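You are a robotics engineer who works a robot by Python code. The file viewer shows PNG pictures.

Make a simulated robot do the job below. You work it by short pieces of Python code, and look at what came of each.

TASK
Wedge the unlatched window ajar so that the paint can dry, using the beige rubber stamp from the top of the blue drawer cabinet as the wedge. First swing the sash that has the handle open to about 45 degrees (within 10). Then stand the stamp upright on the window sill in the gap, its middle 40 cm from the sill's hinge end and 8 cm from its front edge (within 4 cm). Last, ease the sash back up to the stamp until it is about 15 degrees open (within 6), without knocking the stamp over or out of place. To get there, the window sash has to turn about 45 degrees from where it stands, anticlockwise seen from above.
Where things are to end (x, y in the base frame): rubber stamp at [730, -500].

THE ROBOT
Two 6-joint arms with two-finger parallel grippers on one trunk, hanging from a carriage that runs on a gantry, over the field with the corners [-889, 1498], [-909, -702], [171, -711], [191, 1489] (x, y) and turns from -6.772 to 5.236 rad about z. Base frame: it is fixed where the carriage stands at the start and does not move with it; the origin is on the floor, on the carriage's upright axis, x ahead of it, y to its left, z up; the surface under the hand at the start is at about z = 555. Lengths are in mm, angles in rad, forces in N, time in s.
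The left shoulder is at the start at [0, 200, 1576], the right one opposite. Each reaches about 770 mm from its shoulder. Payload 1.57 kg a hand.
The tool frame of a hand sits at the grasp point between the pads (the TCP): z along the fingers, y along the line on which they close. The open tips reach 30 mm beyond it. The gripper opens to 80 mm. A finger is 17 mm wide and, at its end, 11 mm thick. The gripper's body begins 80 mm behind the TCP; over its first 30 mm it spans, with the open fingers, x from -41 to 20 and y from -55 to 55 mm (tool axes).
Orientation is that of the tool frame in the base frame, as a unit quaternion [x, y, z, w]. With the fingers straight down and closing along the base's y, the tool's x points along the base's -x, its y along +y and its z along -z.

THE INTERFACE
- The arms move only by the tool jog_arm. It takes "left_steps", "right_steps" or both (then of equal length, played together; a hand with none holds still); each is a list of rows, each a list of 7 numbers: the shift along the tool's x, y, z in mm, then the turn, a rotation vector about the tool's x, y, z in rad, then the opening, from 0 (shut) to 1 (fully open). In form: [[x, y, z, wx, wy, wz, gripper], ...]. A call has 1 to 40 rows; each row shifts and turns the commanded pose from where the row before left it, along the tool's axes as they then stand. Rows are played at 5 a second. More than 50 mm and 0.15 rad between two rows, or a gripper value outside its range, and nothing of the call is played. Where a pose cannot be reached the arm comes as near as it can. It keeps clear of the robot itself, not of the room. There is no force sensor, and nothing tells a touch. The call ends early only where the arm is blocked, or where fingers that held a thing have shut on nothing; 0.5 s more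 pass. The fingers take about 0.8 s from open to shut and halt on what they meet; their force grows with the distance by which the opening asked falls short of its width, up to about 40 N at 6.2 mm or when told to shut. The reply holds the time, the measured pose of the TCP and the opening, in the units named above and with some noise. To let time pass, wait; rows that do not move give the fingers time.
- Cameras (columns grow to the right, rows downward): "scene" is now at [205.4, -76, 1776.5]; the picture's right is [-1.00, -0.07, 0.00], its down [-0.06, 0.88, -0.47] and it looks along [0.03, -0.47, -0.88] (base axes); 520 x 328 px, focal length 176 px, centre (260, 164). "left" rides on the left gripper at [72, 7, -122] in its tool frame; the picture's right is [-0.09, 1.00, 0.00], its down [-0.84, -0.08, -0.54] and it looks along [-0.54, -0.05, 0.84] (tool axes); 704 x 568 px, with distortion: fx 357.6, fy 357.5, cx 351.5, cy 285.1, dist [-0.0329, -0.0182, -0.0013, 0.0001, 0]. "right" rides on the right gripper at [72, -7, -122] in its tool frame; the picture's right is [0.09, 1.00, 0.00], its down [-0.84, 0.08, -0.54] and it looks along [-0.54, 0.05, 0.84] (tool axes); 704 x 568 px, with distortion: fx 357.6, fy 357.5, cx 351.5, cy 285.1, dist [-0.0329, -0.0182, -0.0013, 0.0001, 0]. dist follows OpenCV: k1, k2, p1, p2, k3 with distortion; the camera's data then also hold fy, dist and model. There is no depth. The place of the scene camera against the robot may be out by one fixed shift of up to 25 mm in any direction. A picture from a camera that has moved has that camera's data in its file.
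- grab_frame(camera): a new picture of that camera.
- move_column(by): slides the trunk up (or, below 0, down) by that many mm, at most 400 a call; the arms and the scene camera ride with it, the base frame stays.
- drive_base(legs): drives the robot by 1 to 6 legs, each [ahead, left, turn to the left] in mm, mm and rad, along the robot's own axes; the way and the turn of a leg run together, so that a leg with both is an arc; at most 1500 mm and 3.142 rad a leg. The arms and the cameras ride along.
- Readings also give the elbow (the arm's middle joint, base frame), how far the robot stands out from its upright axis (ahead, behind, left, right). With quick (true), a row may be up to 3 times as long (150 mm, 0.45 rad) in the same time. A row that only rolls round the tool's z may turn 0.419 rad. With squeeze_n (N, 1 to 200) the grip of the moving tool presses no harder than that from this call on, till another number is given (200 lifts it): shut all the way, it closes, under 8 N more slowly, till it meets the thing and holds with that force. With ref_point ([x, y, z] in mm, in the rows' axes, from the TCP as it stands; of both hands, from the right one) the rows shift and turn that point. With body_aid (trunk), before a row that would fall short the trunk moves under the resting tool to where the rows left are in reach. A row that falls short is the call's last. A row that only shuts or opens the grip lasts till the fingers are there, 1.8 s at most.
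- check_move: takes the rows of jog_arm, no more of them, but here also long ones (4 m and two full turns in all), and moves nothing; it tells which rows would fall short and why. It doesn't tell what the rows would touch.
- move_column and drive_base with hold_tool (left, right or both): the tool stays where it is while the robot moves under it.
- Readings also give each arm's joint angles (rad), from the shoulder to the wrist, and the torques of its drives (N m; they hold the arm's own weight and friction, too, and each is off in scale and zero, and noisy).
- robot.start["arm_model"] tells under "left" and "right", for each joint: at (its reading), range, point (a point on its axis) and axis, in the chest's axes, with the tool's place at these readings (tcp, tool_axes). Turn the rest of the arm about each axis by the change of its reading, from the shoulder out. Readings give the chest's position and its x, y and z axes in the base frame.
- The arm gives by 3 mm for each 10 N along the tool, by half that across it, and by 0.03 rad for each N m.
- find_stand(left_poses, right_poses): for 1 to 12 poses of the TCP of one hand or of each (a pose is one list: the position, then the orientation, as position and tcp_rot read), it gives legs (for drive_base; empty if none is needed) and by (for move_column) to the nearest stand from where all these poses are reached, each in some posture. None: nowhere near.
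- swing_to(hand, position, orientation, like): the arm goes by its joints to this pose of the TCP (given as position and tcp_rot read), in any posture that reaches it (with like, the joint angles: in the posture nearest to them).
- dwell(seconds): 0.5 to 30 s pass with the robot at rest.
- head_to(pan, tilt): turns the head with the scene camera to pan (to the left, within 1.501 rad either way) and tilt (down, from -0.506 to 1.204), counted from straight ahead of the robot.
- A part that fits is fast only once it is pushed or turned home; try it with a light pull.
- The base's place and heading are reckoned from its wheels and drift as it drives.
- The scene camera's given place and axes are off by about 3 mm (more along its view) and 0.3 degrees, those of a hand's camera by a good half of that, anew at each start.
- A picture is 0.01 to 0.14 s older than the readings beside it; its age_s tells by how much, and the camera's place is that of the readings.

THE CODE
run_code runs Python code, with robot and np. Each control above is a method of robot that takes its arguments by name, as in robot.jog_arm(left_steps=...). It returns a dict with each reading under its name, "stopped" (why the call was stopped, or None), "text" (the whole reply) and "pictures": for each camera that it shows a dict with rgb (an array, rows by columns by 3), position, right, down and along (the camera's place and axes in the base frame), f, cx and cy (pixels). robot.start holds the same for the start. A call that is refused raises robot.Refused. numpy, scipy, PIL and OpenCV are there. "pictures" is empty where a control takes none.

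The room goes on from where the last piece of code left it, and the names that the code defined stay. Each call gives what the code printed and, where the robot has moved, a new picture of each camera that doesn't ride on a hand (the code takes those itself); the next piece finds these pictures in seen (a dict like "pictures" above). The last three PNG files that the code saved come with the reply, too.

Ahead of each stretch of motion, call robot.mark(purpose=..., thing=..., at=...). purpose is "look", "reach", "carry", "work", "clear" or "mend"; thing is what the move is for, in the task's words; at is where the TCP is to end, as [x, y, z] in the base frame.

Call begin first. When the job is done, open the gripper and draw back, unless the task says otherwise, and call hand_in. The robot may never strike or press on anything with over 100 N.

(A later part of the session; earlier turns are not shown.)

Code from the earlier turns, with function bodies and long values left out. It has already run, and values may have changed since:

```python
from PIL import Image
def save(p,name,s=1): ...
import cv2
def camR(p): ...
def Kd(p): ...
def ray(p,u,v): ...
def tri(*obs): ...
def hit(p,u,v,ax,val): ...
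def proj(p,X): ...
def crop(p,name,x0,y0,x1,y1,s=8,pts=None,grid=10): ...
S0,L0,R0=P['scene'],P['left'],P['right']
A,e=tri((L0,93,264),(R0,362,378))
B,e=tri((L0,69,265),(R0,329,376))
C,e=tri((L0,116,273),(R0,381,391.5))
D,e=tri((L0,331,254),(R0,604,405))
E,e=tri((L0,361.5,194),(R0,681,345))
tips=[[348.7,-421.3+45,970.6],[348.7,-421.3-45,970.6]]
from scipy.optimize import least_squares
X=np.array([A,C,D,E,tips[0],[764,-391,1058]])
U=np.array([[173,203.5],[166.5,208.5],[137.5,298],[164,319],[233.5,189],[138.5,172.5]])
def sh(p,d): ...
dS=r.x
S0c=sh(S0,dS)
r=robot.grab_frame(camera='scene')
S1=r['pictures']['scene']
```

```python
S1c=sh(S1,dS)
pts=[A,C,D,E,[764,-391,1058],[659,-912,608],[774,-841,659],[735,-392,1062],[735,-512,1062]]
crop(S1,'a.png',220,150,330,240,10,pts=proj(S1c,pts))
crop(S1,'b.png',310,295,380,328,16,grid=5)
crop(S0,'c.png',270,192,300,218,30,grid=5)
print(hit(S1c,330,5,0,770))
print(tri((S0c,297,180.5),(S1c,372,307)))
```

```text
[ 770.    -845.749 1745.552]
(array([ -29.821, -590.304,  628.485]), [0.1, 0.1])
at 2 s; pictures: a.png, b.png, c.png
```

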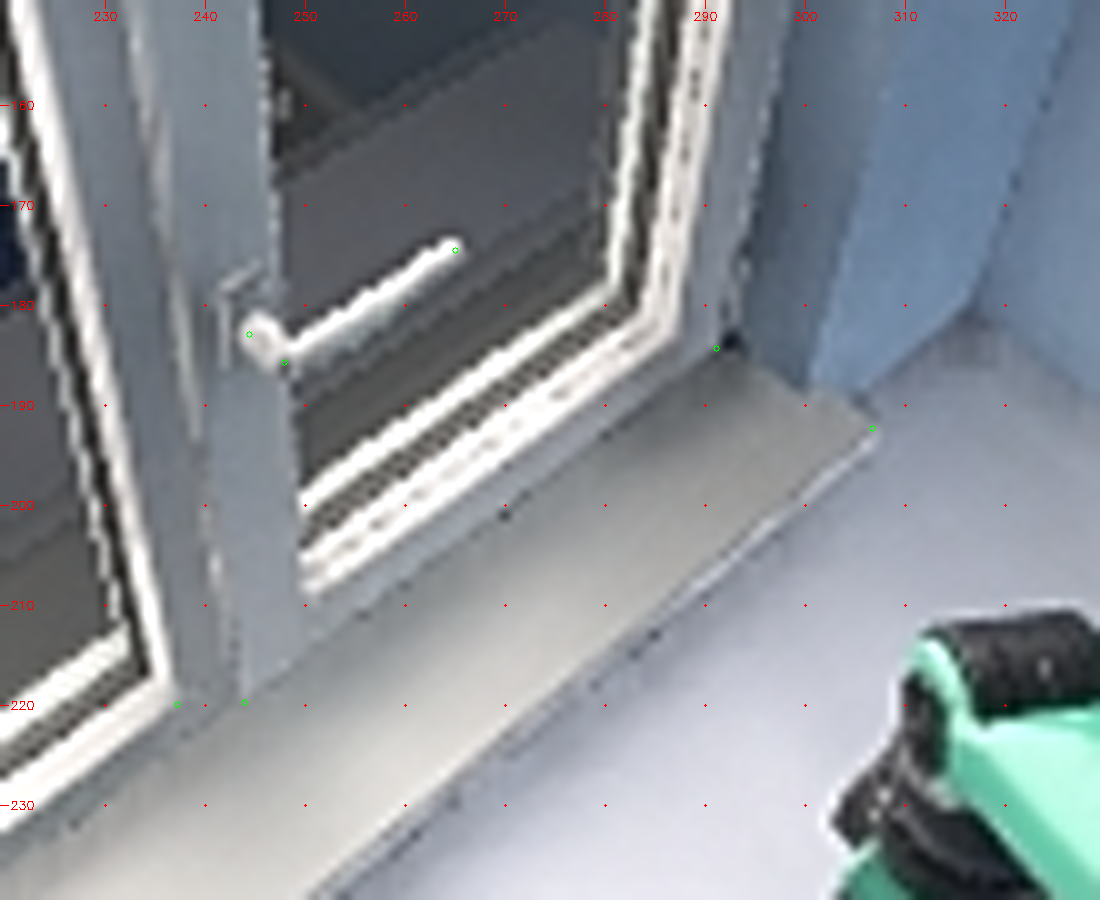

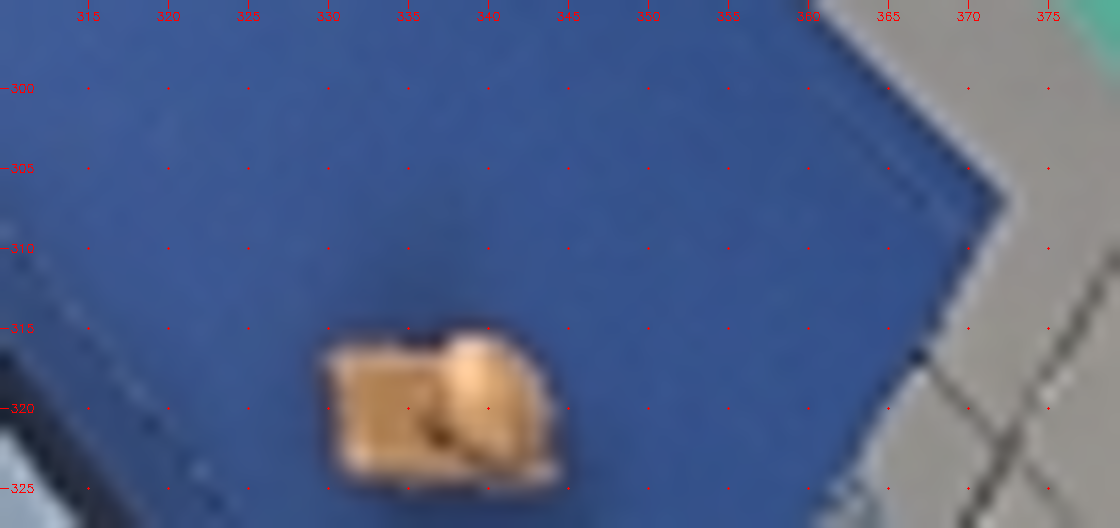

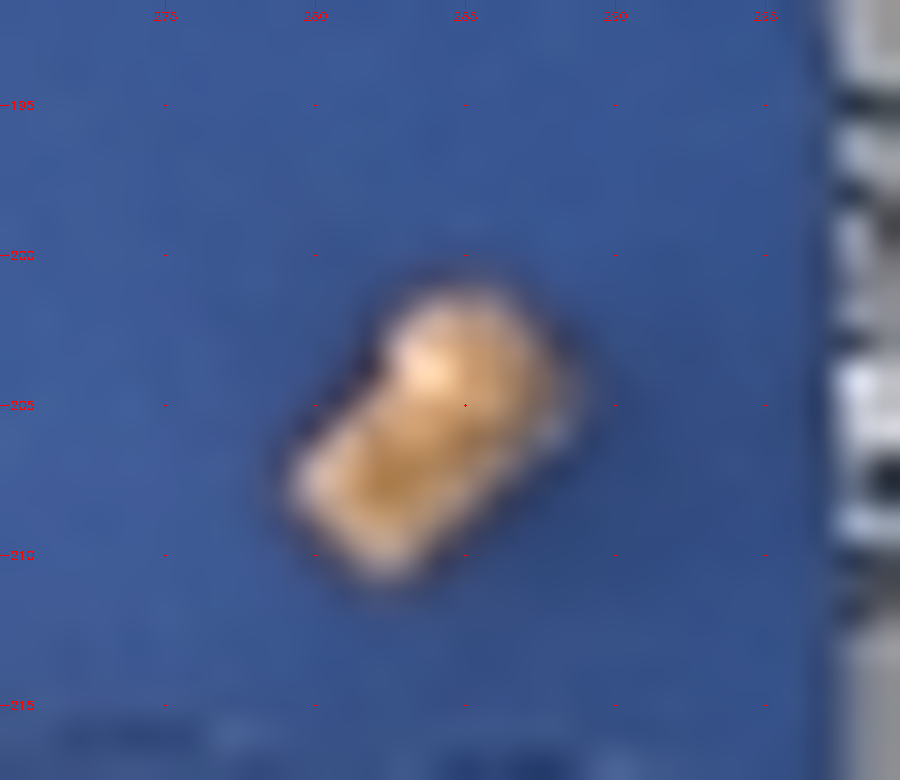

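```python
print('ledge',hit(R0,20,286,0,713),tri((S0c,211.5,125.5),(S1c,317,181)),hit(S0c,211.5,125.5,0,713))
print('cart floor',hit(S0c,351,201,2,30),hit(S0c,358,209,2,80))
for z in (700,800,900): print('cart top',hit(S0c,388,107,2,z),hit(S0c,395,132,2,z))
for y in (-1080,): print('shelf',hit(S0c,328,34,1,y))
print('sill edge',[hit(R0,*uv,2,617) for uv in [(60,286),(260,304),(440,318),(600,331)]],[hit(L0,*uv,2,617) for uv in [(0,219),(300,187)]],[hit(S0c,*uv,2,617) for uv in [(210.5,139.5),(189.5,220),(171.5,293)]])
lib='''
import numpy as np
from scipy.spatial.transform import Rotation as Rot
def Rz(a): c,s=np.cos(a),np.sin(a);return np.array([[c,-s,0],[s,c,0],[0,0,1.]])
def Ry(a): c,s=np.cos(a),np.sin(a);return np.array([[c,0,s],[0,1,0],[-s,0,c]])
def Rx(a): c,s=np.cos(a),np.sin(a);return np.array([[1,0,0],[0,c,-s],[0,s,c]])
RD=np.diag([-1.,1,-1])
L1,L2,L3=304.8,237.4,225.0;O1,O2=0.110,-0.1413
LO=np.array([-1.8675,-1.15192,0.3,-2.86234,-0.95993,-3.00197]);HI=np.array([1.8675,2.16421,2.56563,2.86234,2.00713,3.00197])
SG={'left':1,'right':-1}
def shoulder(st,h): return np.array([st[0],st[1],st[3]])+Rz(st[2])@np.array([0,199.6*SG[h],0])
def fk(st,h,q):
    s=SG[h];S=shoulder(st,h);R1=Rz(st[2]+s*q[0])
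    E=S+R1@Ry(-(q[1]+O1))@np.array([0,0,-L1]);W=E+R1@Ry(-(q[1]+q[2]+O2))@np.array([0,0,-L2])
    R=R1@Ry(-(q[1]+q[2]))@Rz(s*q[3])@Ry(-q[4])@Rz(s*q[5])@RD
    return S,E,W,W+L3*R[:,2],R
def wrap(a): return (a+np.pi)%(2*np.pi)-np.pi
def ik(st,h,p,R):
    s=SG[h];S=shoulder(st,h);W=np.array(p)-L3*R[:,2];d=W-S;out=[]
    D=np.linalg.norm(d);c=(D*D-L1*L1-L2*L2)/(2*L1*L2);e=np.arccos(np.clip(c,-1,1))
    for back in (0,1):
        az=np.arctan2(d[1],d[0])+np.pi*back;r=np.hypot(d[0],d[1])*(1-2*back)
        a=np.arctan2(r,-d[2])-np.arctan2(L2*np.sin(e),L1+L2*np.cos(e))
        q2=a-O1;q4=e+O1-O2
        M=(Rz(az)@Ry(-(q2+q4))).T@R@RD
        b=np.arccos(np.clip(M[2,2],-1,1));al=np.arctan2(M[1,2],M[0,2]);ga=np.arctan2(M[2,1],-M[2,0])
        if c>1: q4-=(D-L1-L2)/100
        for f in (0,1):
            out.append(np.array([s*wrap(az-st[2]),q2,q4,s*wrap(al+f*np.pi),-b*(1-2*f),s*wrap(ga+f*np.pi)]))
    return out
def margin(q): return min(np.min(q-LO),np.min(HI-q))
def q6(j): return np.array(j)[[0,1,3,4,5,6]]
'''
open('kin.py','w').write(lib);exec(lib)
st0=[-0.5,-0.3,0,1575.9]
for h in SG:
    q=q6(robot.start[h+'_joint angles']);o=fk(st0,h,q);print(o[1],o[3],Rot.from_matrix(o[4]).as_quat());print(np.array(ik(st0,h,o[3],o[4])))
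import os;print(os.cpu_count())
```

```text
ledge [  713.    -1060.02    546.711] (array([ 643.619, -987.427,  701.472]), [5.9, 5.9]) [  713.    -1122.402   529.097]
cart floor [-687.099 -663.936   30.   ] [-715.465 -572.615   80.   ]
cart top [ -797.633 -1283.414   700.   ] [ -779.557 -1017.41    700.   ]
cart top [ -705.279 -1172.63    800.   ] [-688.883 -931.34   800.   ]
cart top [ -612.925 -1061.846   900.   ] [-598.208 -845.27   900.   ]
shelf [  -67.474 -1080.     1317.612]
sill edge [array([ 652.033, -903.942,  617.   ]), array([ 655.999, -553.389,  617.   ]), array([ 656.938, -233.712,  617.   ]), array([660.84 ,  75.842, 617.   ])] [array([ 657.698, -497.093,  617.   ]), array([660.877,  98.845, 617.   ])] [array([ 655.476, -905.408,  617.   ]), array([ 661.155, -272.724,  617.   ]), array([658.985, 108.099, 617.   ])]
[ -13.298  199.3   1271.369] [319.791 199.3   999.331] [0.    0.969 0.    0.247]
[[ 0.    -0.152  1.545  0.    -0.894  0.   ]
 [ 0.    -0.152  1.545 -3.142  0.894 -3.142]
 [-3.142 -1.174  1.545  0.    -0.87  -3.142]
 [-3.142 -1.174  1.545 -3.142  0.87   0.   ]]
[ 201.472 -327.937 1386.911] [ 347.893 -420.759  999.726] [ 0.  1. -0.  0.]
[[ 0.565  0.719  0.335 -0.    -1.054 -0.565]
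 [ 0.565  0.719  0.335  3.142  1.054  2.577]
 [-2.577 -1.012  0.335  3.142 -0.677 -0.565]
 [-2.577 -1.012  0.335 -0.     0.677  2.577]]
2
at 2 s; pictures: none, as the robot has not moved
```

```python
lib2='''
H=np.array([768.,-843.,0]);ROOM=-0.009
BOX=np.array([ # lo, hi
[[797,-385,0],[900,200,2500]],[[797,-900,0],[900,200,690]],[[713,-1200,0],[900,-884,2500]],[[713,190,0],[900,2000,2500]],
[[650,-905,0],[800,200,620]],[[385,-1100,0],[720,200,560]],[[-32,-592,0],[376,-310,622]],
[[-200,-278,0],[390,900,560]],[[362,-278,0],[390,900,825]],[[325,-255,730],[420,-135,840]],[[385,100,0],[720,2000,665]],[[640,200,0],[720,560,1250]],
[[-1500,-1300,0],[900,-1070,2500]],[[-900,-1080,1200],[-60,-890,1480]],[[-1500,-1080,0],[-590,-560,1100]],[[-200,-200,0],[100,400,700]]],float)
BN=['mullion','botframe','wallR','wallL','sill','ledge','cab','table','backboard','socket','bench','painting','sidewall','shelf','cart','clutter','sash','handle']
def sdb(Pn,B):
    c=(B[:,0]+B[:,1])/2;hh=(B[:,1]-B[:,0])/2
    d=np.abs(Pn[:,None,:]-c)-hh
    return np.linalg.norm(np.maximum(d,0),axis=2)+np.minimum(d.max(2),0)
SB=np.array([[[0,0,655],[70,482,1900]],[[-48,325,1048],[0,465,1075]]],float)
def sd(Pn,th):
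    return np.hstack([sdb(Pn,BOX),sdb((Pn-H)@Rz(th+ROOM),SB)])
GP=np.array([[-10,28,-105],[-10,-28,-105],[-10,0,-150],[65,0,-135]],float);GR=np.array([36,36,48,32.])
T4=np.linspace(0,1,5)[:,None]
def armsph(st,h,q):
    S,E,W,T,R=fk(st,h,q)
    Pn=np.vstack([S+[0,0,100],S+(E-S)*T4,(E+(W-E)*T4)[1:],T+GP@R.T])
    return Pn,np.r_[70,80,60,55,50,55,45,42,40,45,GR]
def bodysph(st):
    c=np.array([st[0],st[1],st[3]]);R=Rz(st[2])
    return c+np.array([[0,0,0],[0,0,150],[0,100,150],[0,-100,150],[200,0,290],[110,0,200]])@R.T,np.array([110,120,105,105,125,100.])
def clear(st,h,q,th,other=None,verbose=False,skip=()):
    Pn,r=armsph(st,h,q);d=sd(Pn,th)-r[:,None]
    for k in skip: d[10:,BN.index(k)]+=40
    Bp,Br=bodysph(st);ds=(np.linalg.norm(Pn[3:,None]-Bp,axis=2)-r[3:,None]-Br).min()
    do=999
    if other is not None: do=(np.linalg.norm(Pn[:,None]-other[0],axis=2)-r[:,None]-other[1]).min()
    if verbose:
        i,j=np.unravel_index(d.argmin(),d.shape);return (round(d.min()),int(i),BN[j],round(ds),round(do))
    return min(d.min(),ds+30,do)
def bclear(st,th):
    Bp,Br=bodysph(st);return (sd(Bp,th)-Br[:,None]).min()
HG=np.array([-38,390,1061.])
def hpose(th,tilt,yaw,side,back=0):
    # tool x along the lever (side=+1: camera toward the free edge)
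    z=np.array([1.,0,0]);x=np.array([0,side,0.]);R0=np.array([x,np.cross(z,x),z]).T
    R=Rz(th+ROOM)@Ry(tilt)@Rz(yaw)@R0
    return H+Rz(th+ROOM)@HG-back*R[:,2],R
def spose(p,yaw,tilt,flip=0): return np.array(p,float),Rz(yaw)@Ry(-tilt)@Rz(np.pi*flip)@RD
'''
open('env.py','w').write(lib2);exec(lib2)
from scipy.optimize import differential_evolution
import time
D2=np.pi/180
def evalplan(v,hh,hs,side,flip,verbose=False):
    st=v[:4];ht,hy,stl,y1,y2=v[4:]
    ths=[0,15*D2,30*D2,45*D2]
    sc=[min(bclear(st,t) for t in ths[2:])]
    sols=[ik(st,hh,*hpose(t,ht,hy,side)) for t in ths]
    ms=[min(margin(s[k]) for s in sols) for k in range(4)];k=int(np.argmax(ms));qs=[s[k] for s in sols]
    jump=max(np.abs(a-b).max() for a,b in zip(qs,qs[1:]))
    sc+=[ms[k]*400,(1.0-jump)*200]
    sc+=[clear(st,hh,q,t,skip=('handle','sash')) for q,t in zip(qs[::3],ths[::3])]
    oth=armsph(st,hh,qs[-1]) if hh!=hs else None
    out=[]
    for p,y in (([58,-398,685],y1),([738,-500,685],y2)):
        ss=ik(st,hs,*spose(p,y,stl,flip));q=max(ss,key=margin);out.append(q)
        sc+=[margin(q)*400,clear(st,hs,q,ths[-1],oth,skip=('cab','sill','botframe'))]
    if verbose:
        print(hh,hs,side,flip,'st',st,'ang',v[4:]/D2,'\n',np.round(sc));print(np.array(qs+out));print([clear(st,hs,q,ths[-1],oth,True) for q in out])
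    return -min(sc)
bnd=[(-50,170),(-690,100),(-2.0,1.0),(1040,1600),(-0.2,1.0),(-.5,.5),(0,1.0),(-4,2.3),(-1.7,.5)]
RES={}
for cfg in [('right','left',1,0),('right','left',-1,0)]:
    t=time.time();r=differential_evolution(evalplan,bnd,args=cfg,maxiter=100,popsize=10,seed=1,polish=False);RES[cfg]=r.x
    evalplan(r.x,*cfg,verbose=True);print(-r.fun,time.time()-t)
```

```text
right left 1 0 st [ 164.709 -199.956   -0.781 1103.203] ang [ -4.995   6.839  36.787 -65.483 -44.021] 
 [75. 75. 82. 55. 97. 51. 55. 65. 61.]
[[-0.509  1.03   0.963 -2.248  0.498 -2.376]
 [-0.289  0.838  1.386 -1.975  0.969 -2.404]
 [-0.033  0.858  1.34  -1.612  1.367 -2.528]
 [ 0.17   1.124  0.753 -1.401  1.806 -2.814]
 [-1.739  0.36   1.495  2.509  1.685 -1.895]
 [-0.023  0.911  0.462 -0.031 -0.732  0.051]]
[(62, 13, 'clutter', 25, 123), (61, 10, 'mullion', 84, 239)]
51.377175940962694 20.1722891330719
right left -1 0 st [ 136.585 -265.692   -0.707 1141.737] ang [   7.638   13.569   45.79  -220.843  -40.729] 
 [50. 59. 97. 49. 98. 49. 49. 61. 60.]
[[-0.539  1.103  0.843 -2.441  0.638  0.953]
 [-0.345  0.872  1.358 -2.162  1.12   0.879]
 [-0.103  0.852  1.403 -1.807  1.489  0.739]
 [ 0.108  1.02   1.029 -1.569  1.86   0.493]
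 [-1.082  0.465  1.061 -2.417  1.885  1.179]
 [ 0.03   0.783  0.453  0.058 -0.438 -0.076]]
[(52, 5, 'socket', 19, 105), (60, 5, 'socket', 89, 239)]
48.85285555848455 19.231775522232056
at 2 s; pictures: none, as the robot has not moved
```

```python
for cfg in [('left','left',1,0),('left','left',-1,0),('right','right',1,0),('right','right',-1,0)]:
    t=time.time();r=differential_evolution(evalplan,bnd,args=cfg,maxiter=100,popsize=10,seed=1,polish=False);RES[cfg]=r.x
    evalplan(r.x,*cfg,verbose=True);print(-r.fun,time.time()-t)
```

```text
left left 1 0 st [   3.537 -345.58    -1.484 1146.713] ang [ -11.403   -3.061   53.179 -179.5    -51.189] 
 [229.  61.  58.  58.  99.  58.  92. 110.  58.]
[[ 1.144  0.364  1.985  2.666  0.626  1.899]
 [ 0.761  0.25   2.175  1.956  1.003  2.23 ]
 [ 0.369  0.35   2.008  1.426  1.434  2.353]
 [ 0.153  0.623  1.508  1.131  1.855  2.458]
 [ 0.397 -0.632  2.077 -2.303  1.862  1.172]
 [ 1.411  0.663  0.574 -2.155  0.777  1.749]]
[(60, 13, 'cab', 62, 999), (58, 10, 'mullion', 159, 999)]
57.57198721413664 13.50747013092041
left left -1 0 st [   3.832 -291.772   -1.766 1144.87 ] ang [ -10.524   -2.28    54.081 -144.37   -49.129] 
 [273.  58.  61.  61.  98.  64.  70.  71.  57.]
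[[ 1.424  0.38   1.984  2.661  0.659 -1.242]
 [ 1.045  0.269  2.173  1.967  1.028 -0.929]
 [ 0.659  0.367  2.006  1.435  1.446 -0.802]
 [ 0.444  0.635  1.507  1.137  1.863 -0.69 ]
 [ 0.029 -0.991  2.104  1.126 -0.685 -1.548]
 [ 1.69   0.636  0.622  0.982 -0.756 -1.355]]
[(58, 13, 'cab', 83, 999), (57, 6, 'sash', 158, 999)]
57.1393962693008 14.506077289581299
right right 1 0 st [  95.383 -124.097    0.434 1125.032] ang [  -7.893   -2.011   47.013 -126.918  -47.76 ] 
 [256.  51.  74.  55.  99.  75.  67.  95.  54.]
[[ 0.828  0.511  1.901 -2.629  0.763 -1.902]
 [ 1.179  0.42   2.079 -2.     1.104 -2.148]
 [ 1.527  0.514  1.895 -1.478  1.469 -2.303]
 [ 1.729  0.781  1.351 -1.192  1.879 -2.484]
 [-1.663 -0.774  2.289 -2.373  1.819  1.25 ]
 [ 0.596  0.773  0.536  2.413  0.753 -2.068]]
[(67, 13, 'clutter', 152, 999), (54, 6, 'sash', 134, 999)]
51.39961390867293 16.347919940948486
right right -1 0 st [ 151.479 -181.614    0.371 1143.778] ang [ -10.406    0.58    56.403 -143.011  -56.477] 
 [225.  53.  54.  77.  98.  59.  76. 151.  51.]
[[ 0.658  0.301  2.128 -2.702  0.718  1.282]
 [ 1.069  0.185  2.314 -1.972  1.068  0.974]
 [ 1.493  0.285  2.155 -1.395  1.481  0.866]
 [ 1.715  0.542  1.695 -1.062  1.875  0.796]
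 [-1.393 -0.603  2.034 -2.245  1.859  1.191]
 [ 0.312  0.592  0.678  2.083  0.972 -1.594]]
[(52, 13, 'cab', 137, 999), (51, 10, 'mullion', 109, 999)]
50.72445868010425 16.84711503982544
at 2 s; pictures: none, as the robot has not moved
```

```python
def rows_from(poses,grips):
    rows=[]
    for (p0,R0),(p1,R1),g in zip(poses,poses[1:],grips):
        rows.append([float(x) for x in np.r_[R0.T@(p1-p0),Rot.from_matrix(R0.T@R1).as_rotvec(),g]])
    return rows
def jpath(st,h,qa,qb,n):
    return [fk(st,h,qa+(qb-qa)*s)[3:] for s in np.linspace(0,1,n+1)]
ql=q6(robot.start['left_joint angles']);qr=q6(robot.start['right_joint angles'])
for tq in ([-1.1,1.0,0.8,0,-0.3,0],[-1.57,1.0,0.8,0,-0.3,0],[-1.57,1.4,0.6,0,-0.3,0],[-1.1,1.5,0.8,0,-0.3,0]):
    ps=jpath(st0,'left',ql,np.array(tq),30)
    r=robot.check_move(left_steps=rows_from(ps,[1]*30));print(tq,r['text'])
print(r.keys())
```

```text
[-1.1, 1.0, 0.8, 0, -0.3, 0] left hand would fall short: row 30 (row 30: the arm would meet the other arm; short by 33.0 mm and 0.052 rad; the last pose is in reach with the trunk moved by -50.0 mm; with body_aid the robot looks for a place from which the rows are in reach)
[-1.57, 1.0, 0.8, 0, -0.3, 0] left hand would fall short: row 19, 20, 21, 22, 23, 24, 25, 26, 27, 28, 29, 30 (row 19: the arm would meet the other arm; short by 12.0 mm and 0.017 rad; another posture of the arm reaches the last pose; with body_aid the robot looks for a place from which the rows are in reach)
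[-1.57, 1.4, 0.6, 0, -0.3, 0] left hand would fall short: row 20, 21, 22, 23, 24, 25, 26, 27, 28, 29, 30 (row 20: the arm would meet the other arm; short by 6.0 mm and 0.0 rad; no clear posture reaches the last pose from here; with body_aid the robot looks for a place from which the rows are in reach)
[-1.1, 1.5, 0.8, 0, -0.3, 0] every row is in reach
dict_keys(['stopped', 'text', 'every row is in reach', 'pictures'])
at 2 s; pictures: scene
```

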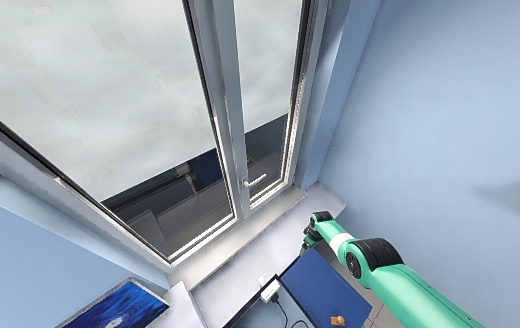

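```python
acc=np.mean([robot.grab_frame(camera='scene')['pictures']['scene']['rgb'].astype(float) for _ in range(4)],0)
a=acc[0:200,0:230];g=a[...,1]-a[...,0];l=a.mean(2);l=l-cv2.GaussianBlur(l,(0,0),8)
im=np.hstack([np.clip(g*20,0,255),np.clip(128+l*25,0,255)]).astype(np.uint8)
Image.fromarray(cv2.resize(im,None,fx=3.5,fy=3.5,interpolation=cv2.INTER_CUBIC)).save('a.png')
```

```text
at 2 s; pictures: a.png
```

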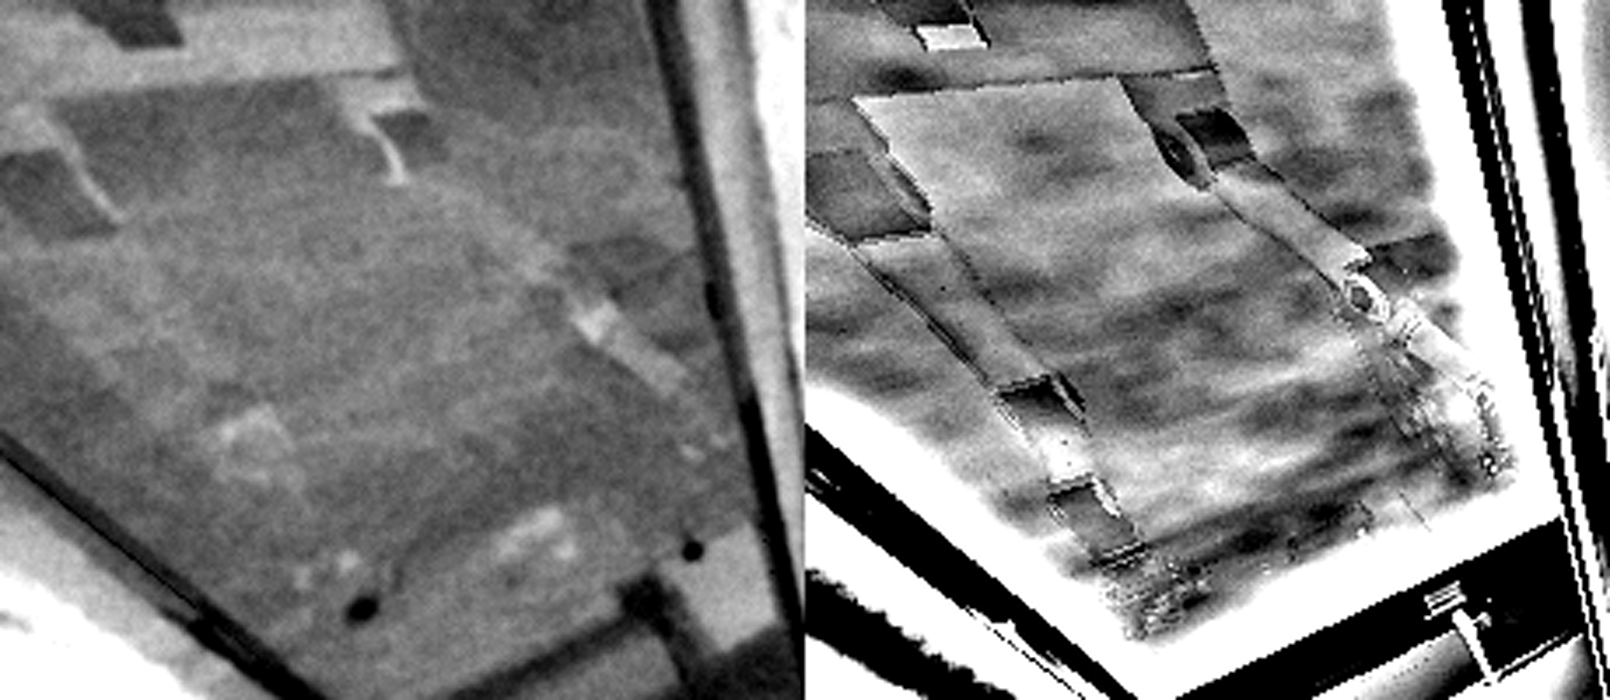

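```python
def bodysph(st):
    c=np.array([st[0],st[1],st[3]]);R=Rz(st[2])
    return c+np.array([[0,0,225],[0,175,225],[0,-175,225],[200,0,290],[110,0,300]])@R.T,np.array([120,130,130,115,100.])
def ev2(v,side,verbose=False):
    st=v[:4];ht,hy,stl,y1,y2=v[4:]
    ths=np.array([0,0,8,16,30,44])*D2;backs=[120,8,8,8,8,8]
    sc=[min(bclear(st,t) for t in ths[-2:])]
    sols=[ik(st,'right',*hpose(t,ht,hy,side,b)) for t,b in zip(ths,backs)]
    qs=[s[1] for s in sols]
    jump=max(np.abs(a-b).max() for a,b in zip(qs,qs[1:]))
    sc+=[min(margin(q) for q in qs)*400,(1.4-jump)*200,min(q[4] for q in qs)*200]
    sc+=[clear(st,'right',qs[i],ths[i],skip=('handle','sash'))+10 for i in (1,5)]
    oth=armsph(st,'right',qs[-1]);out=[]
    az=np.arctan2(-400-shoulder(st,'left')[1],600-shoulder(st,'left')[0])
    for p,y,tl in (([58,-398,690],y1,stl),([732,-495,690],y2,stl),([690,-455,740],y2,stl),([600,-380,800],az,stl+.25)):
        q=ik(st,'left',*spose(p,y,tl,0))[0];out.append(q)
        sc+=[margin(q)*400,clear(st,'left',q,ths[-1],oth,skip=('cab','sill','botframe'))]
    if verbose:
        print(side,'st',st,'ang',v[4:]/D2,'\n',np.round(sc));print(np.array(qs+out));print([clear(st,'left',q,ths[-1],oth,True) for q in out])
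    sc=np.array(sc)
    return 5*np.log(np.sum(np.exp(-np.clip(sc,-3000,999)/5)))
bnd=[(100,172),(-450,-100),(-1.4,-.3),(1080,1400),(-0.3,.5),(-.3,.4),(0.3,1.0),(-3.5,-1.5),(-1.3,0)]
for side in (1,-1):
    t=time.time();r=differential_evolution(ev2,bnd,args=(side,),maxiter=110,popsize=10,seed=2,polish=False,tol=1e-4);RES[side]=r.x
    ev2(r.x,side,True);print(-r.fun,time.time()-t)
```

```text
1 st [ 171.666 -378.454   -1.028 1276.448] ang [  15.365   14.361   41.895 -179.495  -43.483] 
 [ 56.  75.  67.  77. 109. 109.  85.  66. 193.  60.  64.  73. 208.  44.]
[[-0.898  0.604  1.559 -2.675  0.926 -1.899]
 [-0.976  1.062  0.492 -2.268  0.386 -2.419]
 [-0.89   0.796  1.053 -2.345  0.749 -2.295]
 [-0.78   0.678  1.287 -2.207  1.004 -2.379]
 [-0.549  0.62   1.398 -1.946  1.409 -2.554]
 [-0.33   0.736  1.172 -1.773  1.79  -2.777]
 [-1.379 -0.197  1.402  0.709 -0.748 -1.145]
 [ 0.636  0.25   0.864  0.546 -0.478 -0.773]
 [ 0.719 -0.038  1.473  0.416 -0.8   -0.644]
 [ 0.775 -0.56   1.942  0.392 -0.44  -0.469]]
[(66, 6, 'socket', 194, 219), (60, 7, 'sash', 189, 239), (73, 11, 'sash', 193, 239), (44, 13, 'socket', 181, 239)]
43.31251420995697 30.61098575592041
-1 st [ 171.926 -377.805   -1.045 1275.018] ang [  15.22    13.724   43.194 -180.304  -44.329] 
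 [ 59.  70.  64.  75. 114. 114.  86.  64. 193.  61.  68.  74. 222.  44.]
[[-0.915  0.606  1.559 -2.688  0.922  1.251]
 [-0.991  1.07   0.478 -2.269  0.374  0.721]
 [-0.905  0.799  1.051 -2.353  0.743  0.853]
 [-0.794  0.68   1.287 -2.213  0.998  0.766]
 [-0.562  0.623  1.398 -1.949  1.403  0.589]
 [-0.342  0.74   1.169 -1.773  1.784  0.363]
 [-1.356 -0.198  1.393  0.755 -0.745 -1.198]
 [ 0.668  0.231  0.882  0.614 -0.477 -0.856]
 [ 0.757 -0.052  1.48   0.466 -0.791 -0.707]
 [ 0.808 -0.574  1.935  0.461 -0.406 -0.541]]
[(64, 6, 'socket', 194, 219), (61, 7, 'sash', 190, 239), (74, 11, 'sash', 193, 239), (44, 11, 'sash', 180, 239)]
43.40981137803908 27.89370059967041
at 2 s; pictures: none, as the robot has not moved
```

```python
ST=np.array([171,-378,-61*D2,1262.])
ev2(np.r_[ST,np.array([15,14,42,-178,-44])*D2],-1,True)
def V(t): return np.array([[np.sin(t),-(1-np.cos(t))],[1-np.cos(t),np.sin(t)]])/t
leg=np.linalg.solve(V(ST[2]),ST[:2]-np.array(st0[:2]));print('leg',leg)
Rh=hpose(0,10*D2,24*D2,-1)[1];Wh=np.array([270,-485,1235.]);ph=Wh+225*Rh[:,2];print('hold',ph)
qlI=ik(ST,'left',*spose([125,-325,835],-178*D2,42*D2))[0];print('left idle',qlI)
sts=[np.r_[V(ST[2]*s)@leg*s,ST[2]*s,1576] for s in np.linspace(.001,1,6)]+[np.r_[ST[:3],z] for z in np.linspace(1520,1262,6)]
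for s in sts:
    q=ik(s,'right',ph,Rh)[1]
    print(s,q,round(margin(q),2),clear(s,'right',q,0,None,True),clear(s,'left',qlI,0,armsph(s,'right',q),True))
qrH=ik(st0,'right',ph,Rh)[1]
n=20
def ease(n): s=np.linspace(0,1,n+1);return s-np.sin(2*np.pi*s)/(2*np.pi)*0.7
pl=[fk(st0,'left',ql+(qlI-ql)*s)[3:] for s in ease(n)];pr=[fk(st0,'right',qr+(qrH-qr)*s)[3:] for s in ease(n)]
rl,rr=rows_from(pl,[1]*n),rows_from(pr,[1]*n)
def mx(rows): a=np.array(rows);return np.linalg.norm(a[:,:3],axis=1).max().round(1),np.linalg.norm(a[:,3:6],axis=1).max().round(3)
print(mx(rl),mx(rr));print(np.array([np.r_[a[0],b[0]] for a,b in zip(pl,pr)])[::2])
print(robot.check_move(left_steps=rl,right_steps=rr)['text'])
```

```text
-1 st [ 171.    -378.      -1.065 1262.   ] ang [  15.   14.   42. -178.  -44.] 
 [ 64.  73.  66.  80. 114. 114.  84.  56. 154.  59.  36.  66. 190.  43.]
[[-0.924  0.635  1.558 -2.679  0.948  1.251]
 [-1.002  1.089  0.49  -2.295  0.4    0.751]
 [-0.916  0.824  1.053 -2.356  0.767  0.865]
 [-0.806  0.708  1.286 -2.214  1.02   0.782]
 [-0.577  0.653  1.393 -1.944  1.418  0.609]
 [-0.36   0.772  1.157 -1.763  1.792  0.383]
 [-1.394 -0.233  1.5    0.634 -0.75  -1.006]
 [ 0.691  0.191  1.022  0.492 -0.575 -0.722]
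 [ 0.78  -0.064  1.562  0.419 -0.87  -0.651]
 [ 0.838 -0.59   2.017  0.382 -0.484 -0.459]]
[(56, 6, 'socket', 194, 217), (59, 7, 'sash', 191, 239), (66, 5, 'socket', 193, 239), (43, 11, 'sash', 179, 236)]
leg [ 356.045 -250.037]
hold [ 473.24  -395.31  1199.307]
left idle [-1.575 -0.653  2.37   0.351 -1.067 -0.534]
[   0.356   -0.25    -0.001 1576.   ] [ 0.812  0.493  0.83  -1.649  1.202 -0.134] 0.53 (336, 10, 'handle', 181, 999) (474, 13, 'clutter', 185, 239)
[  65.604  -57.439   -0.214 1576.   ] [ 0.542  0.253  1.22  -1.703  1.162  0.034] 0.85 (336, 10, 'handle', 189, 999) (440, 13, 'backboard', 185, 218)
[ 117.309 -127.114   -0.426 1576.   ] [ 0.216  0.089  1.444 -1.732  1.059  0.118] 0.95 (336, 10, 'handle', 192, 999) (325, 5, 'painting', 185, 165)
[ 153.138 -206.134   -0.639 1576.   ] [-0.173 -0.012  1.565 -1.762  0.888  0.179] 1.0 (336, 10, 'handle', 193, 999) (251, 5, 'painting', 185, 140)
[ 171.477 -290.937   -0.852 1576.   ] [-0.605 -0.038  1.593 -1.808  0.675  0.249] 0.97 (336, 10, 'handle', 193, 999) (276, 5, 'painting', 185, 121)
[ 171.5   -377.7     -1.065 1576.   ] [-1.026  0.018  1.53  -1.881  0.472  0.339] 0.84 (336, 10, 'handle', 191, 999) (258, 5, 'mullion', 185, 59)
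[ 171.    -378.      -1.065 1520.   ] [-1.027  0.012  1.774 -2.244  0.586  0.758] 0.62 (336, 10, 'handle', 191, 999) (258, 5, 'mullion', 185, 51)
[ 171.    -378.      -1.065 1468.4  ] [-1.027  0.042  1.96  -2.444  0.737  1.01 ] 0.42 (336, 10, 'handle', 191, 999) (241, 13, 'socket', 185, 47)
[ 171.    -378.      -1.065 1416.8  ] [-1.027  0.11   2.111 -2.564  0.914  1.187] 0.3 (336, 10, 'handle', 189, 999) (193, 13, 'socket', 185, 61)
[ 171.    -378.      -1.065 1365.2  ] [-1.027  0.215  2.23  -2.637  1.106  1.322] 0.23 (336, 10, 'handle', 186, 999) (147, 13, 'socket', 185, 77)
[ 171.    -378.      -1.065 1313.6  ] [-1.027  0.355  2.312 -2.677  1.303  1.434] 0.19 (303, 5, 'socket', 162, 999) (105, 13, 'socket', 185, 50)
[ 171.    -378.      -1.065 1262.   ] [-1.027  0.525  2.356 -2.693  1.495  1.529] 0.17 (268, 5, 'socket', 117, 999) (71, 13, 'socket', 185, 36)
(np.float64(45.7), np.float64(0.174)) (np.float64(41.4), np.float64(0.216))
[[ 319.791  199.3    999.331  347.893 -420.759  999.726]
 [ 315.796  179.952 1002.701  357.254 -442.776 1000.552]
 [ 306.177  147.615 1008.822  374.333 -478.558 1006.982]
 [ 282.714   97.104 1019.982  404.757 -529.379 1030.319]
 [ 236.245   36.758 1037.513  447.602 -573.5   1081.507]
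 [ 166.164  -14.304 1060.914  490.188 -577.802 1148.97 ]
 [  86.71   -40.366 1087.229  514.143 -536.159 1199.415]
 [  18.013  -41.973 1111.783  513.134 -478.759 1216.289]
 [ -28.665  -32.002 1130.46   498.324 -434.404 1212.592]
 [ -54.765  -21.966 1142.035  483.692 -409.119 1205.092]
 [ -69.156  -14.838 1148.9    473.24  -395.31  1199.307]]
left hand would fall short: row 11, 12, 13, 14, 15, 16, 17, 18, 19, 20 (row 11: joint 5 at its end (1 is at the shoulder); short by 33.0 mm and 0.14 rad; another posture of the arm reaches the last pose; with body_aid the robot looks for a place from which the rows are in reach)
right hand would fall short: row 10, 11, 12, 13, 14, 15, 16, 17, 18, 19, 20 (row 10: the arm is stretched; short by 27.0 mm and 0.14 rad; another posture of the arm reaches the last pose; with body_aid the robot looks for a place from which the rows are in reach)
at 2 s; pictures: scene
```

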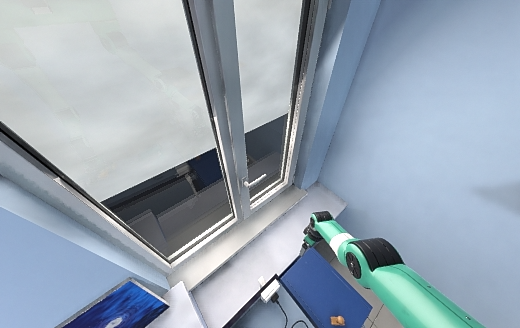

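```python
ST[3]=1272
qlI=ik(ST,'left',*spose([105,-325,835],-178*D2,50*D2))[0];print('left idle',qlI)
sts=sts[:6]+[np.r_[ST[:3],z] for z in np.linspace(1520,1272,6)]
print([clear(s,'left',qlI,0,armsph(s,'right',ik(s,'right',ph,Rh)[1]),True) for s in sts])
def resample(dense,n=None,vmax=42,wmax=0.125,e=0.6):
    d=np.array([max(np.linalg.norm(b[0]-a[0])/vmax,Rot.from_matrix(a[1].T@b[1]).magnitude()/wmax) for a,b in zip(dense,dense[1:])])+1e-9
    c=np.r_[0,np.cumsum(d)]
    if n is None: n=int(np.ceil(c[-1]))+3
    w=np.minimum(1,np.minimum(np.arange(n)+1,n-np.arange(n))/3.5);s=np.r_[0,np.cumsum(w)]/w.sum()*c[-1]
    out=[]
    for x in s:
        i=min(np.searchsorted(c,x,'right')-1,len(d)-1);f=(x-c[i])/d[i];a,b=dense[i],dense[i+1]
        out.append((a[0]+f*(b[0]-a[0]),a[1]@Rot.from_rotvec(f*Rot.from_matrix(a[1].T@b[1]).as_rotvec()).as_matrix()))
    return out
def sm(x): x=np.clip(x,0,1);return x*x*(3-2*x)
def rpath(s):
    w=np.array([s,s,s,sm((s-.42)/.58),1-(1-s)**1.6,s]);return qr+(qrH-qr)*w
pr=resample([fk(st0,'right',rpath(s))[3:] for s in np.linspace(0,1,200)],wmax=.14);n=len(pr)-1
pl=resample(jpath(st0,'left',ql,qlI,200),n)
rl,rr=rows_from(pl,[1]*n),rows_from(pr,[1]*n)
print(n,mx(rl),mx(rr));print(np.array([np.r_[a[0],b[0]] for a,b in zip(pl,pr)])[::2])
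print(robot.check_move(left_steps=rl,right_steps=rr)['text'])
```

```text
left idle [-1.572 -0.652  2.232  0.491 -0.827 -0.663]
[(444, 13, 'clutter', 185, 239), (422, 13, 'backboard', 185, 217), (325, 5, 'painting', 185, 164), (251, 5, 'painting', 185, 138), (276, 5, 'painting', 185, 120), (258, 5, 'mullion', 185, 58), (259, 5, 'mullion', 185, 46), (219, 13, 'socket', 185, 53), (174, 13, 'socket', 185, 74), (132, 13, 'socket', 185, 81), (96, 13, 'socket', 185, 53), (72, 13, 'socket', 185, 37)]
27 (np.float64(24.0), np.float64(0.085)) (np.float64(30.5), np.float64(0.134))
[[ 319.791  199.3    999.331  347.893 -420.759  999.726]
 [ 316.088  179.006 1002.047  367.618 -437.075 1000.935]
 [ 303.811  136.588 1008.482  408.056 -472.685 1013.333]
 [ 284.462   93.985 1016.254  445.583 -509.727 1040.816]
 [ 259.358   55.406 1024.897  474.019 -543.227 1081.097]
 [ 229.223   21.601 1034.408  491.091 -571.102 1131.433]
 [ 194.871   -6.798 1044.784  495.256 -591.552 1188.461]
 [ 157.191  -29.279 1056.022  494.174 -593.182 1245.315]
 [ 117.139  -45.484 1068.117  499.677 -568.282 1281.65 ]
 [  75.701  -55.188 1081.065  507.336 -530.085 1296.116]
 [  33.886  -58.316 1094.862  512.161 -487.302 1291.093]
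 [  -7.307  -54.949 1109.501  510.307 -446.296 1269.201]
 [ -46.897  -45.307 1124.976  498.524 -412.366 1234.088]
 [ -73.678  -34.78  1136.538  480.73  -395.562 1203.842]]
every row is in reach
at 2 s; pictures: scene
```

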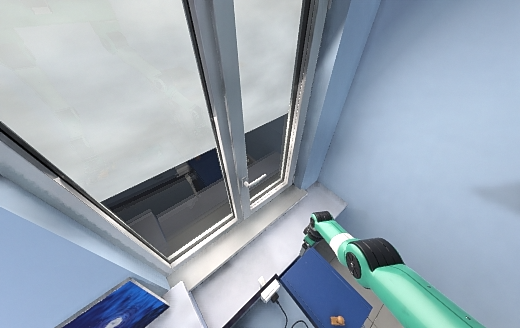

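```python
best=None
for s0,pw,pe in [(.5,1.0,1),(.45,1.1,1),(.4,1.2,1),(.35,1.2,1),(.42,1.0,1),(.42,1.3,1)]:
    def rpath(s):
        w=np.array([1-(1-s)**1.5,s,s,sm((s-s0)/(1-s0))*.5+.5*np.clip((s-s0)/(1-s0),0,1),1-(1-s)**pw,s]);return qr+(qrH-qr)*w
    pr=resample([fk(st0,'right',rpath(s))[3:] for s in np.linspace(0,1,200)],wmax=.14);n=len(pr)-1
    pl=resample(jpath(st0,'left',ql,qlI,200),n)
    rl,rr=rows_from(pl,[1]*n),rows_from(pr,[1]*n)
    ok=robot.check_move(left_steps=rl,right_steps=rr)['text'];Ln=np.linalg.norm(np.array(rr)[:,:3],axis=1).sum()
    print(s0,pw,n,mx(rl),mx(rr),round(Ln),max(p[0][2] for p in pr).round(),ok[:60])
    if ok.startswith('every') and (best is None or Ln<best[0]) and s0>=.42: best=(Ln,rl,rr,s0,pw)
print(best[0],best[3:])
robot.mark(purpose="reach",thing="window handle",at=[float(x) for x in ph])
r=robot.jog_arm(left_steps=best[1],right_steps=best[2]);print(r['text']);print(qlI,qrH)
last=r
R1=robot.grab_frame(camera='right')['pictures']['right'];save(R1,'r1.png',1.5)
L1p=robot.grab_frame(camera='left')['pictures']['left'];save(L1p,'l1.png',1)
```

```text
0.5 1.0 26 (np.float64(25.0), np.float64(0.088)) (np.float64(31.1), np.float64(0.136)) 613 1259.0 every row is in reach
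0.45 1.1 26 (np.float64(25.0), np.float64(0.088)) (np.float64(30.4), np.float64(0.134)) 608 1259.0 every row is in reach
0.4 1.2 26 (np.float64(25.0), np.float64(0.088)) (np.float64(30.0), np.float64(0.132)) 602 1259.0 every row is in reach
0.35 1.2 25 (np.float64(26.1), np.float64(0.092)) (np.float64(30.5), np.float64(0.134)) 586 1251.0 every row is in reach
0.42 1.0 25 (np.float64(26.1), np.float64(0.092)) (np.float64(30.9), np.float64(0.136)) 585 1244.0 every row is in reach
0.42 1.3 26 (np.float64(25.0), np.float64(0.088)) (np.float64(30.6), np.float64(0.134)) 621 1272.0 every row is in reach
585.3438170768562 (0.42, 1.0)
t: 7.2
left_position: [-76.7, -33.6, 1140.7]
left_tcp_rot: [0.773, 0.473, -0.361, 0.221]
left_gripper_width: 80.4
left_joint angles: [-1.557, -0.651, 0.0, 2.232, 0.504, -0.834, -0.682]
left_joint torques: [0.43, -1.22, -0.01, 4.3, 0.42, 0.49, -0.05]
left_elbow: [-0.1, 358.3, 1317.3]
right_position: [472.8, -395.7, 1198.7]
right_tcp_rot: [0.621, -0.439, 0.335, -0.557]
right_gripper_width: 80.1
right_joint angles: [0.812, 0.496, 0.0, 0.824, -1.646, 1.199, -0.134]
right_joint torques: [0.64, 10.34, 0.31, 3.81, 1.05, 0.22, -0.06]
right_elbow: [117.8, -323.9, 1325.9]
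left joints allow a turn about the tool's z of: [2.269, -3.665]
right joints allow a turn about the tool's z of: [3.142, -2.793]
trunk travel left (down, up): [-576.0, 60.0]
robot x, y, heading: [-0.6, -0.3, 0.0]
stands out: [513.0, 136.0, 414.0, 539.0]
chest position: [-0.5, -0.3, 1576.1]
chest axes: [[1.0, 0.0, 0.0], [0.0, 1.0, 0.0], [0.0, 0.0, 1.0]]
head pan, tilt: [-0.702, 0.798]
[-1.572 -0.652  2.232  0.491 -0.827 -0.663] [ 0.812  0.495  0.827 -1.648  1.201 -0.135]
at 7 s; pictures: scene, r1.png, l1.png
```

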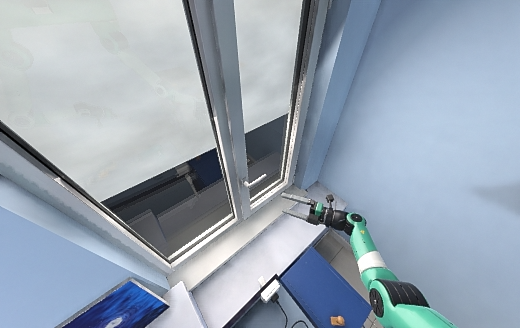

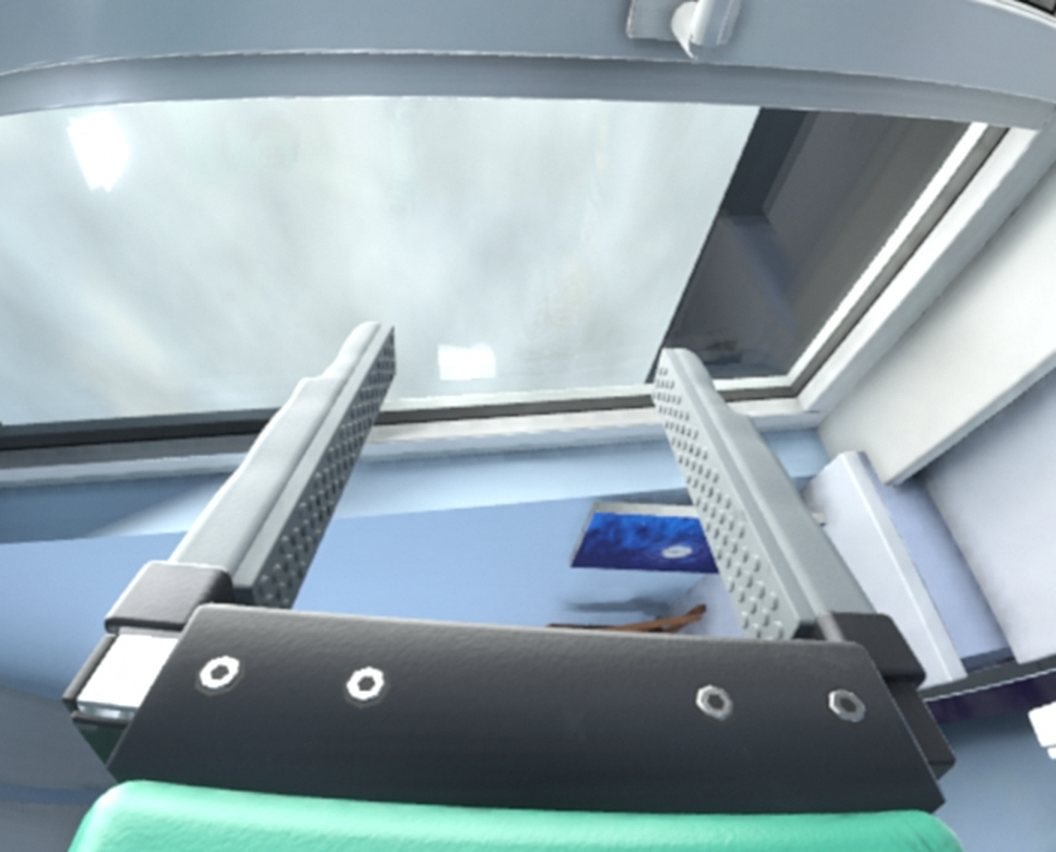

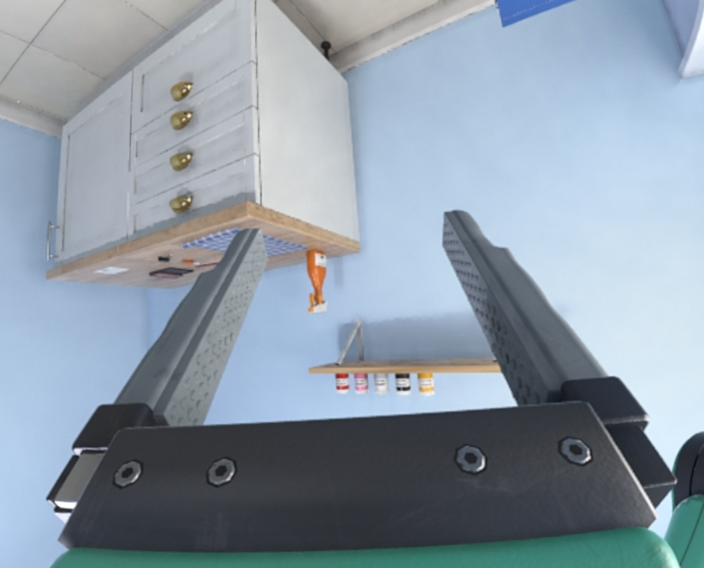

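```python
S2=seen['scene'];S2c=sh(S2,dS)
crop(R1,'a.png',400,0,520,60,10,pts=proj(R1,[[764,-391,1058],[733,-391,1061]]))
crop(L0,'b.png',0,435,60,510,10)
print('plate top',tri((R1,421,24),(L0,17,493)),'plate bottom',tri((R1,487,30),(L0,26,451)))
print('lever end',tri((R1,473,27),(S0c,145,173),(S1c,248,185.5)))
print(hit(R1,473,27,0,727),hit(R1,480,2,0,727))
def pose(r,h): return np.array(r[h+'_position']),Rot.from_quat(r[h+'_tcp_rot']).as_matrix()
p,R=pose(last,'right')
crop(S2,'c.png',270,175,360,240,10,pts=proj(S2c,[p+R@[0,45,30],p+R@[0,-45,30],R1['position']]))
```

```text
plate top (array([ 770.265, -377.28 , 1091.245]), [1.0, 1.0]) plate bottom (array([ 767.255, -376.322, 1024.737]), [1.9, 1.9])
lever end (array([ 737.56 , -392.249, 1056.336]), [4.2, 1.4, 3.4])
[ 727.    -392.704 1057.857] [ 727.    -411.939 1058.334]
at 7 s; pictures: a.png, b.png, c.png
```

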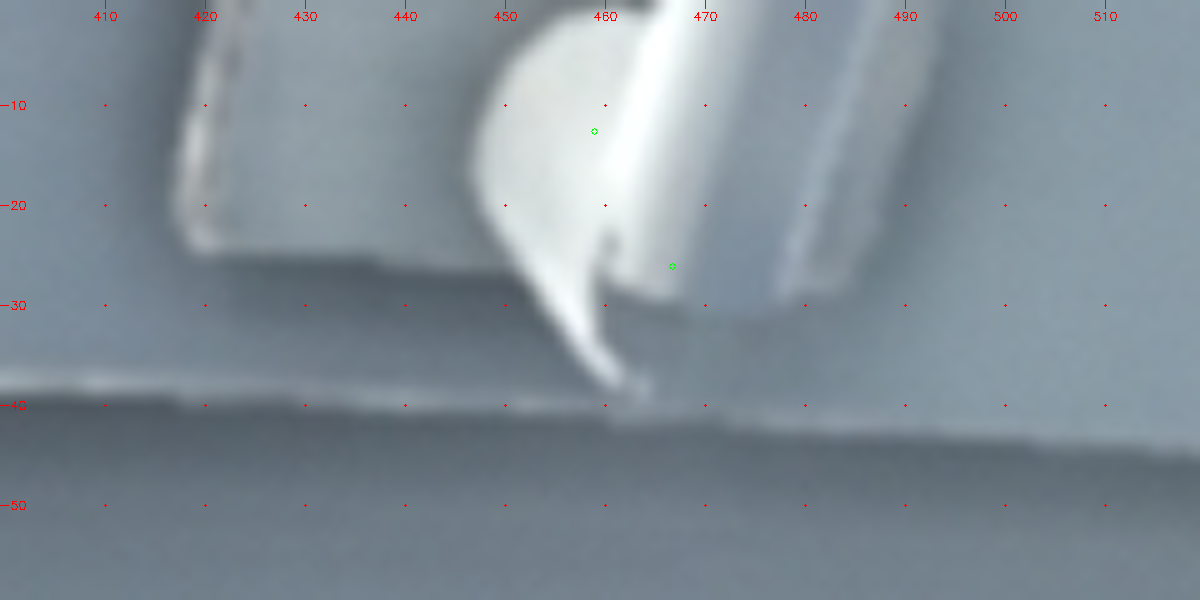

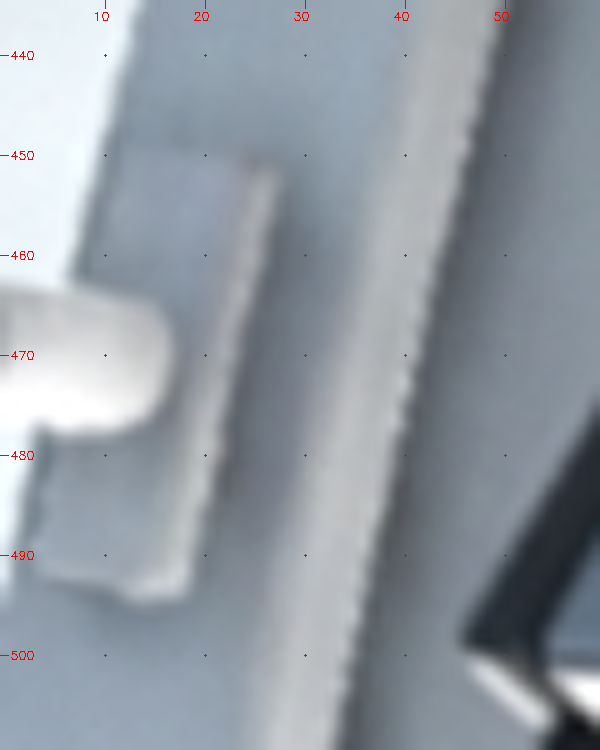

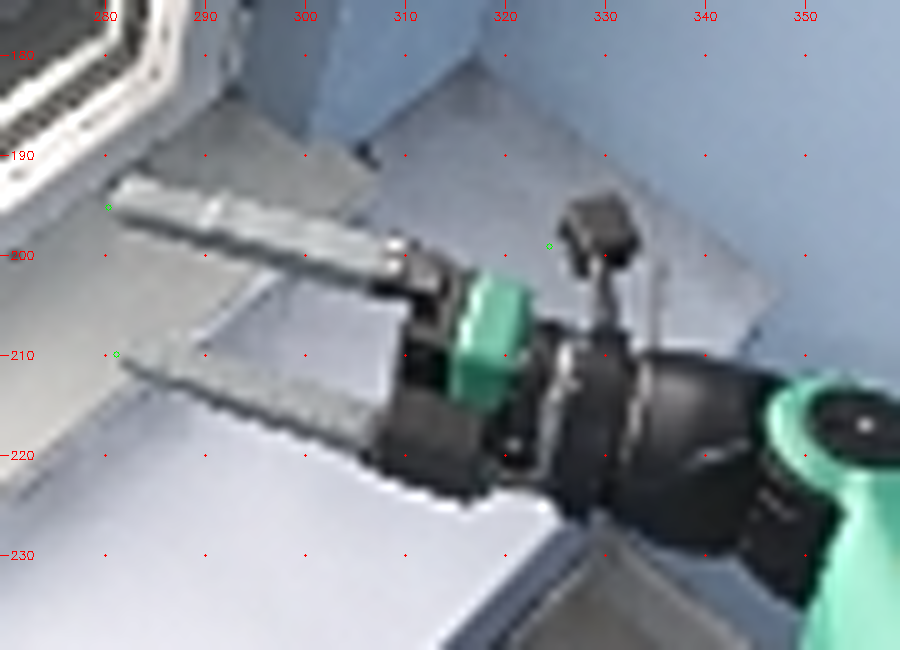

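```python
robot.mark(purpose="reach",thing="window handle",at=[float(x) for x in ph])
r=robot.drive_base(legs=[[float(leg[0]),float(leg[1]),float(ST[2])]],hold_tool='right');print(r['text']);last=r
R2=robot.grab_frame(camera='right')['pictures']['right'];save(R2,'r1.png',1.5)
L2p=robot.grab_frame(camera='left')['pictures']['left'];save(L2p,'l1.png',1)
```

```text
t: 16.5
left_position: [103.5, -328.4, 1139.5]
left_tcp_rot: [0.906, 0.013, -0.423, 0.006]
left_gripper_width: 80.4
left_joint angles: [-1.559, -0.651, 0.0, 2.231, 0.504, -0.834, -0.681]
left_joint torques: [-0.07, -1.75, -0.03, 4.67, 0.29, 0.58, 0.02]
left_elbow: [481.5, -209.3, 1314.9]
right_position: [473.5, -401.2, 1199.0]
right_tcp_rot: [0.621, -0.441, 0.338, -0.553]
right_gripper_width: 80.1
right_joint angles: [-1.03, 0.021, 0.0, 1.529, -1.894, 0.466, 0.351]
right_joint torques: [0.35, 6.43, 0.16, 5.16, 0.47, -0.43, -0.01]
right_elbow: [34.2, -477.7, 1274.9]
trunk travel left (down, up): [-576.0, 60.0]
robot x, y, heading: [171.5, -379.0, -1.071]
stands out: [300.0, 136.0, 414.0, 286.0]
chest position: [169.1, -381.4, 1576.3]
chest axes: [[0.4787, -0.878, -0.0001], [0.878, 0.4787, 0.0], [0.0001, 0.0, 1.0]]
head pan, tilt: [-0.702, 0.798]
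cut short: leg 1
at 17 s; pictures: scene, r1.png, l1.png
```

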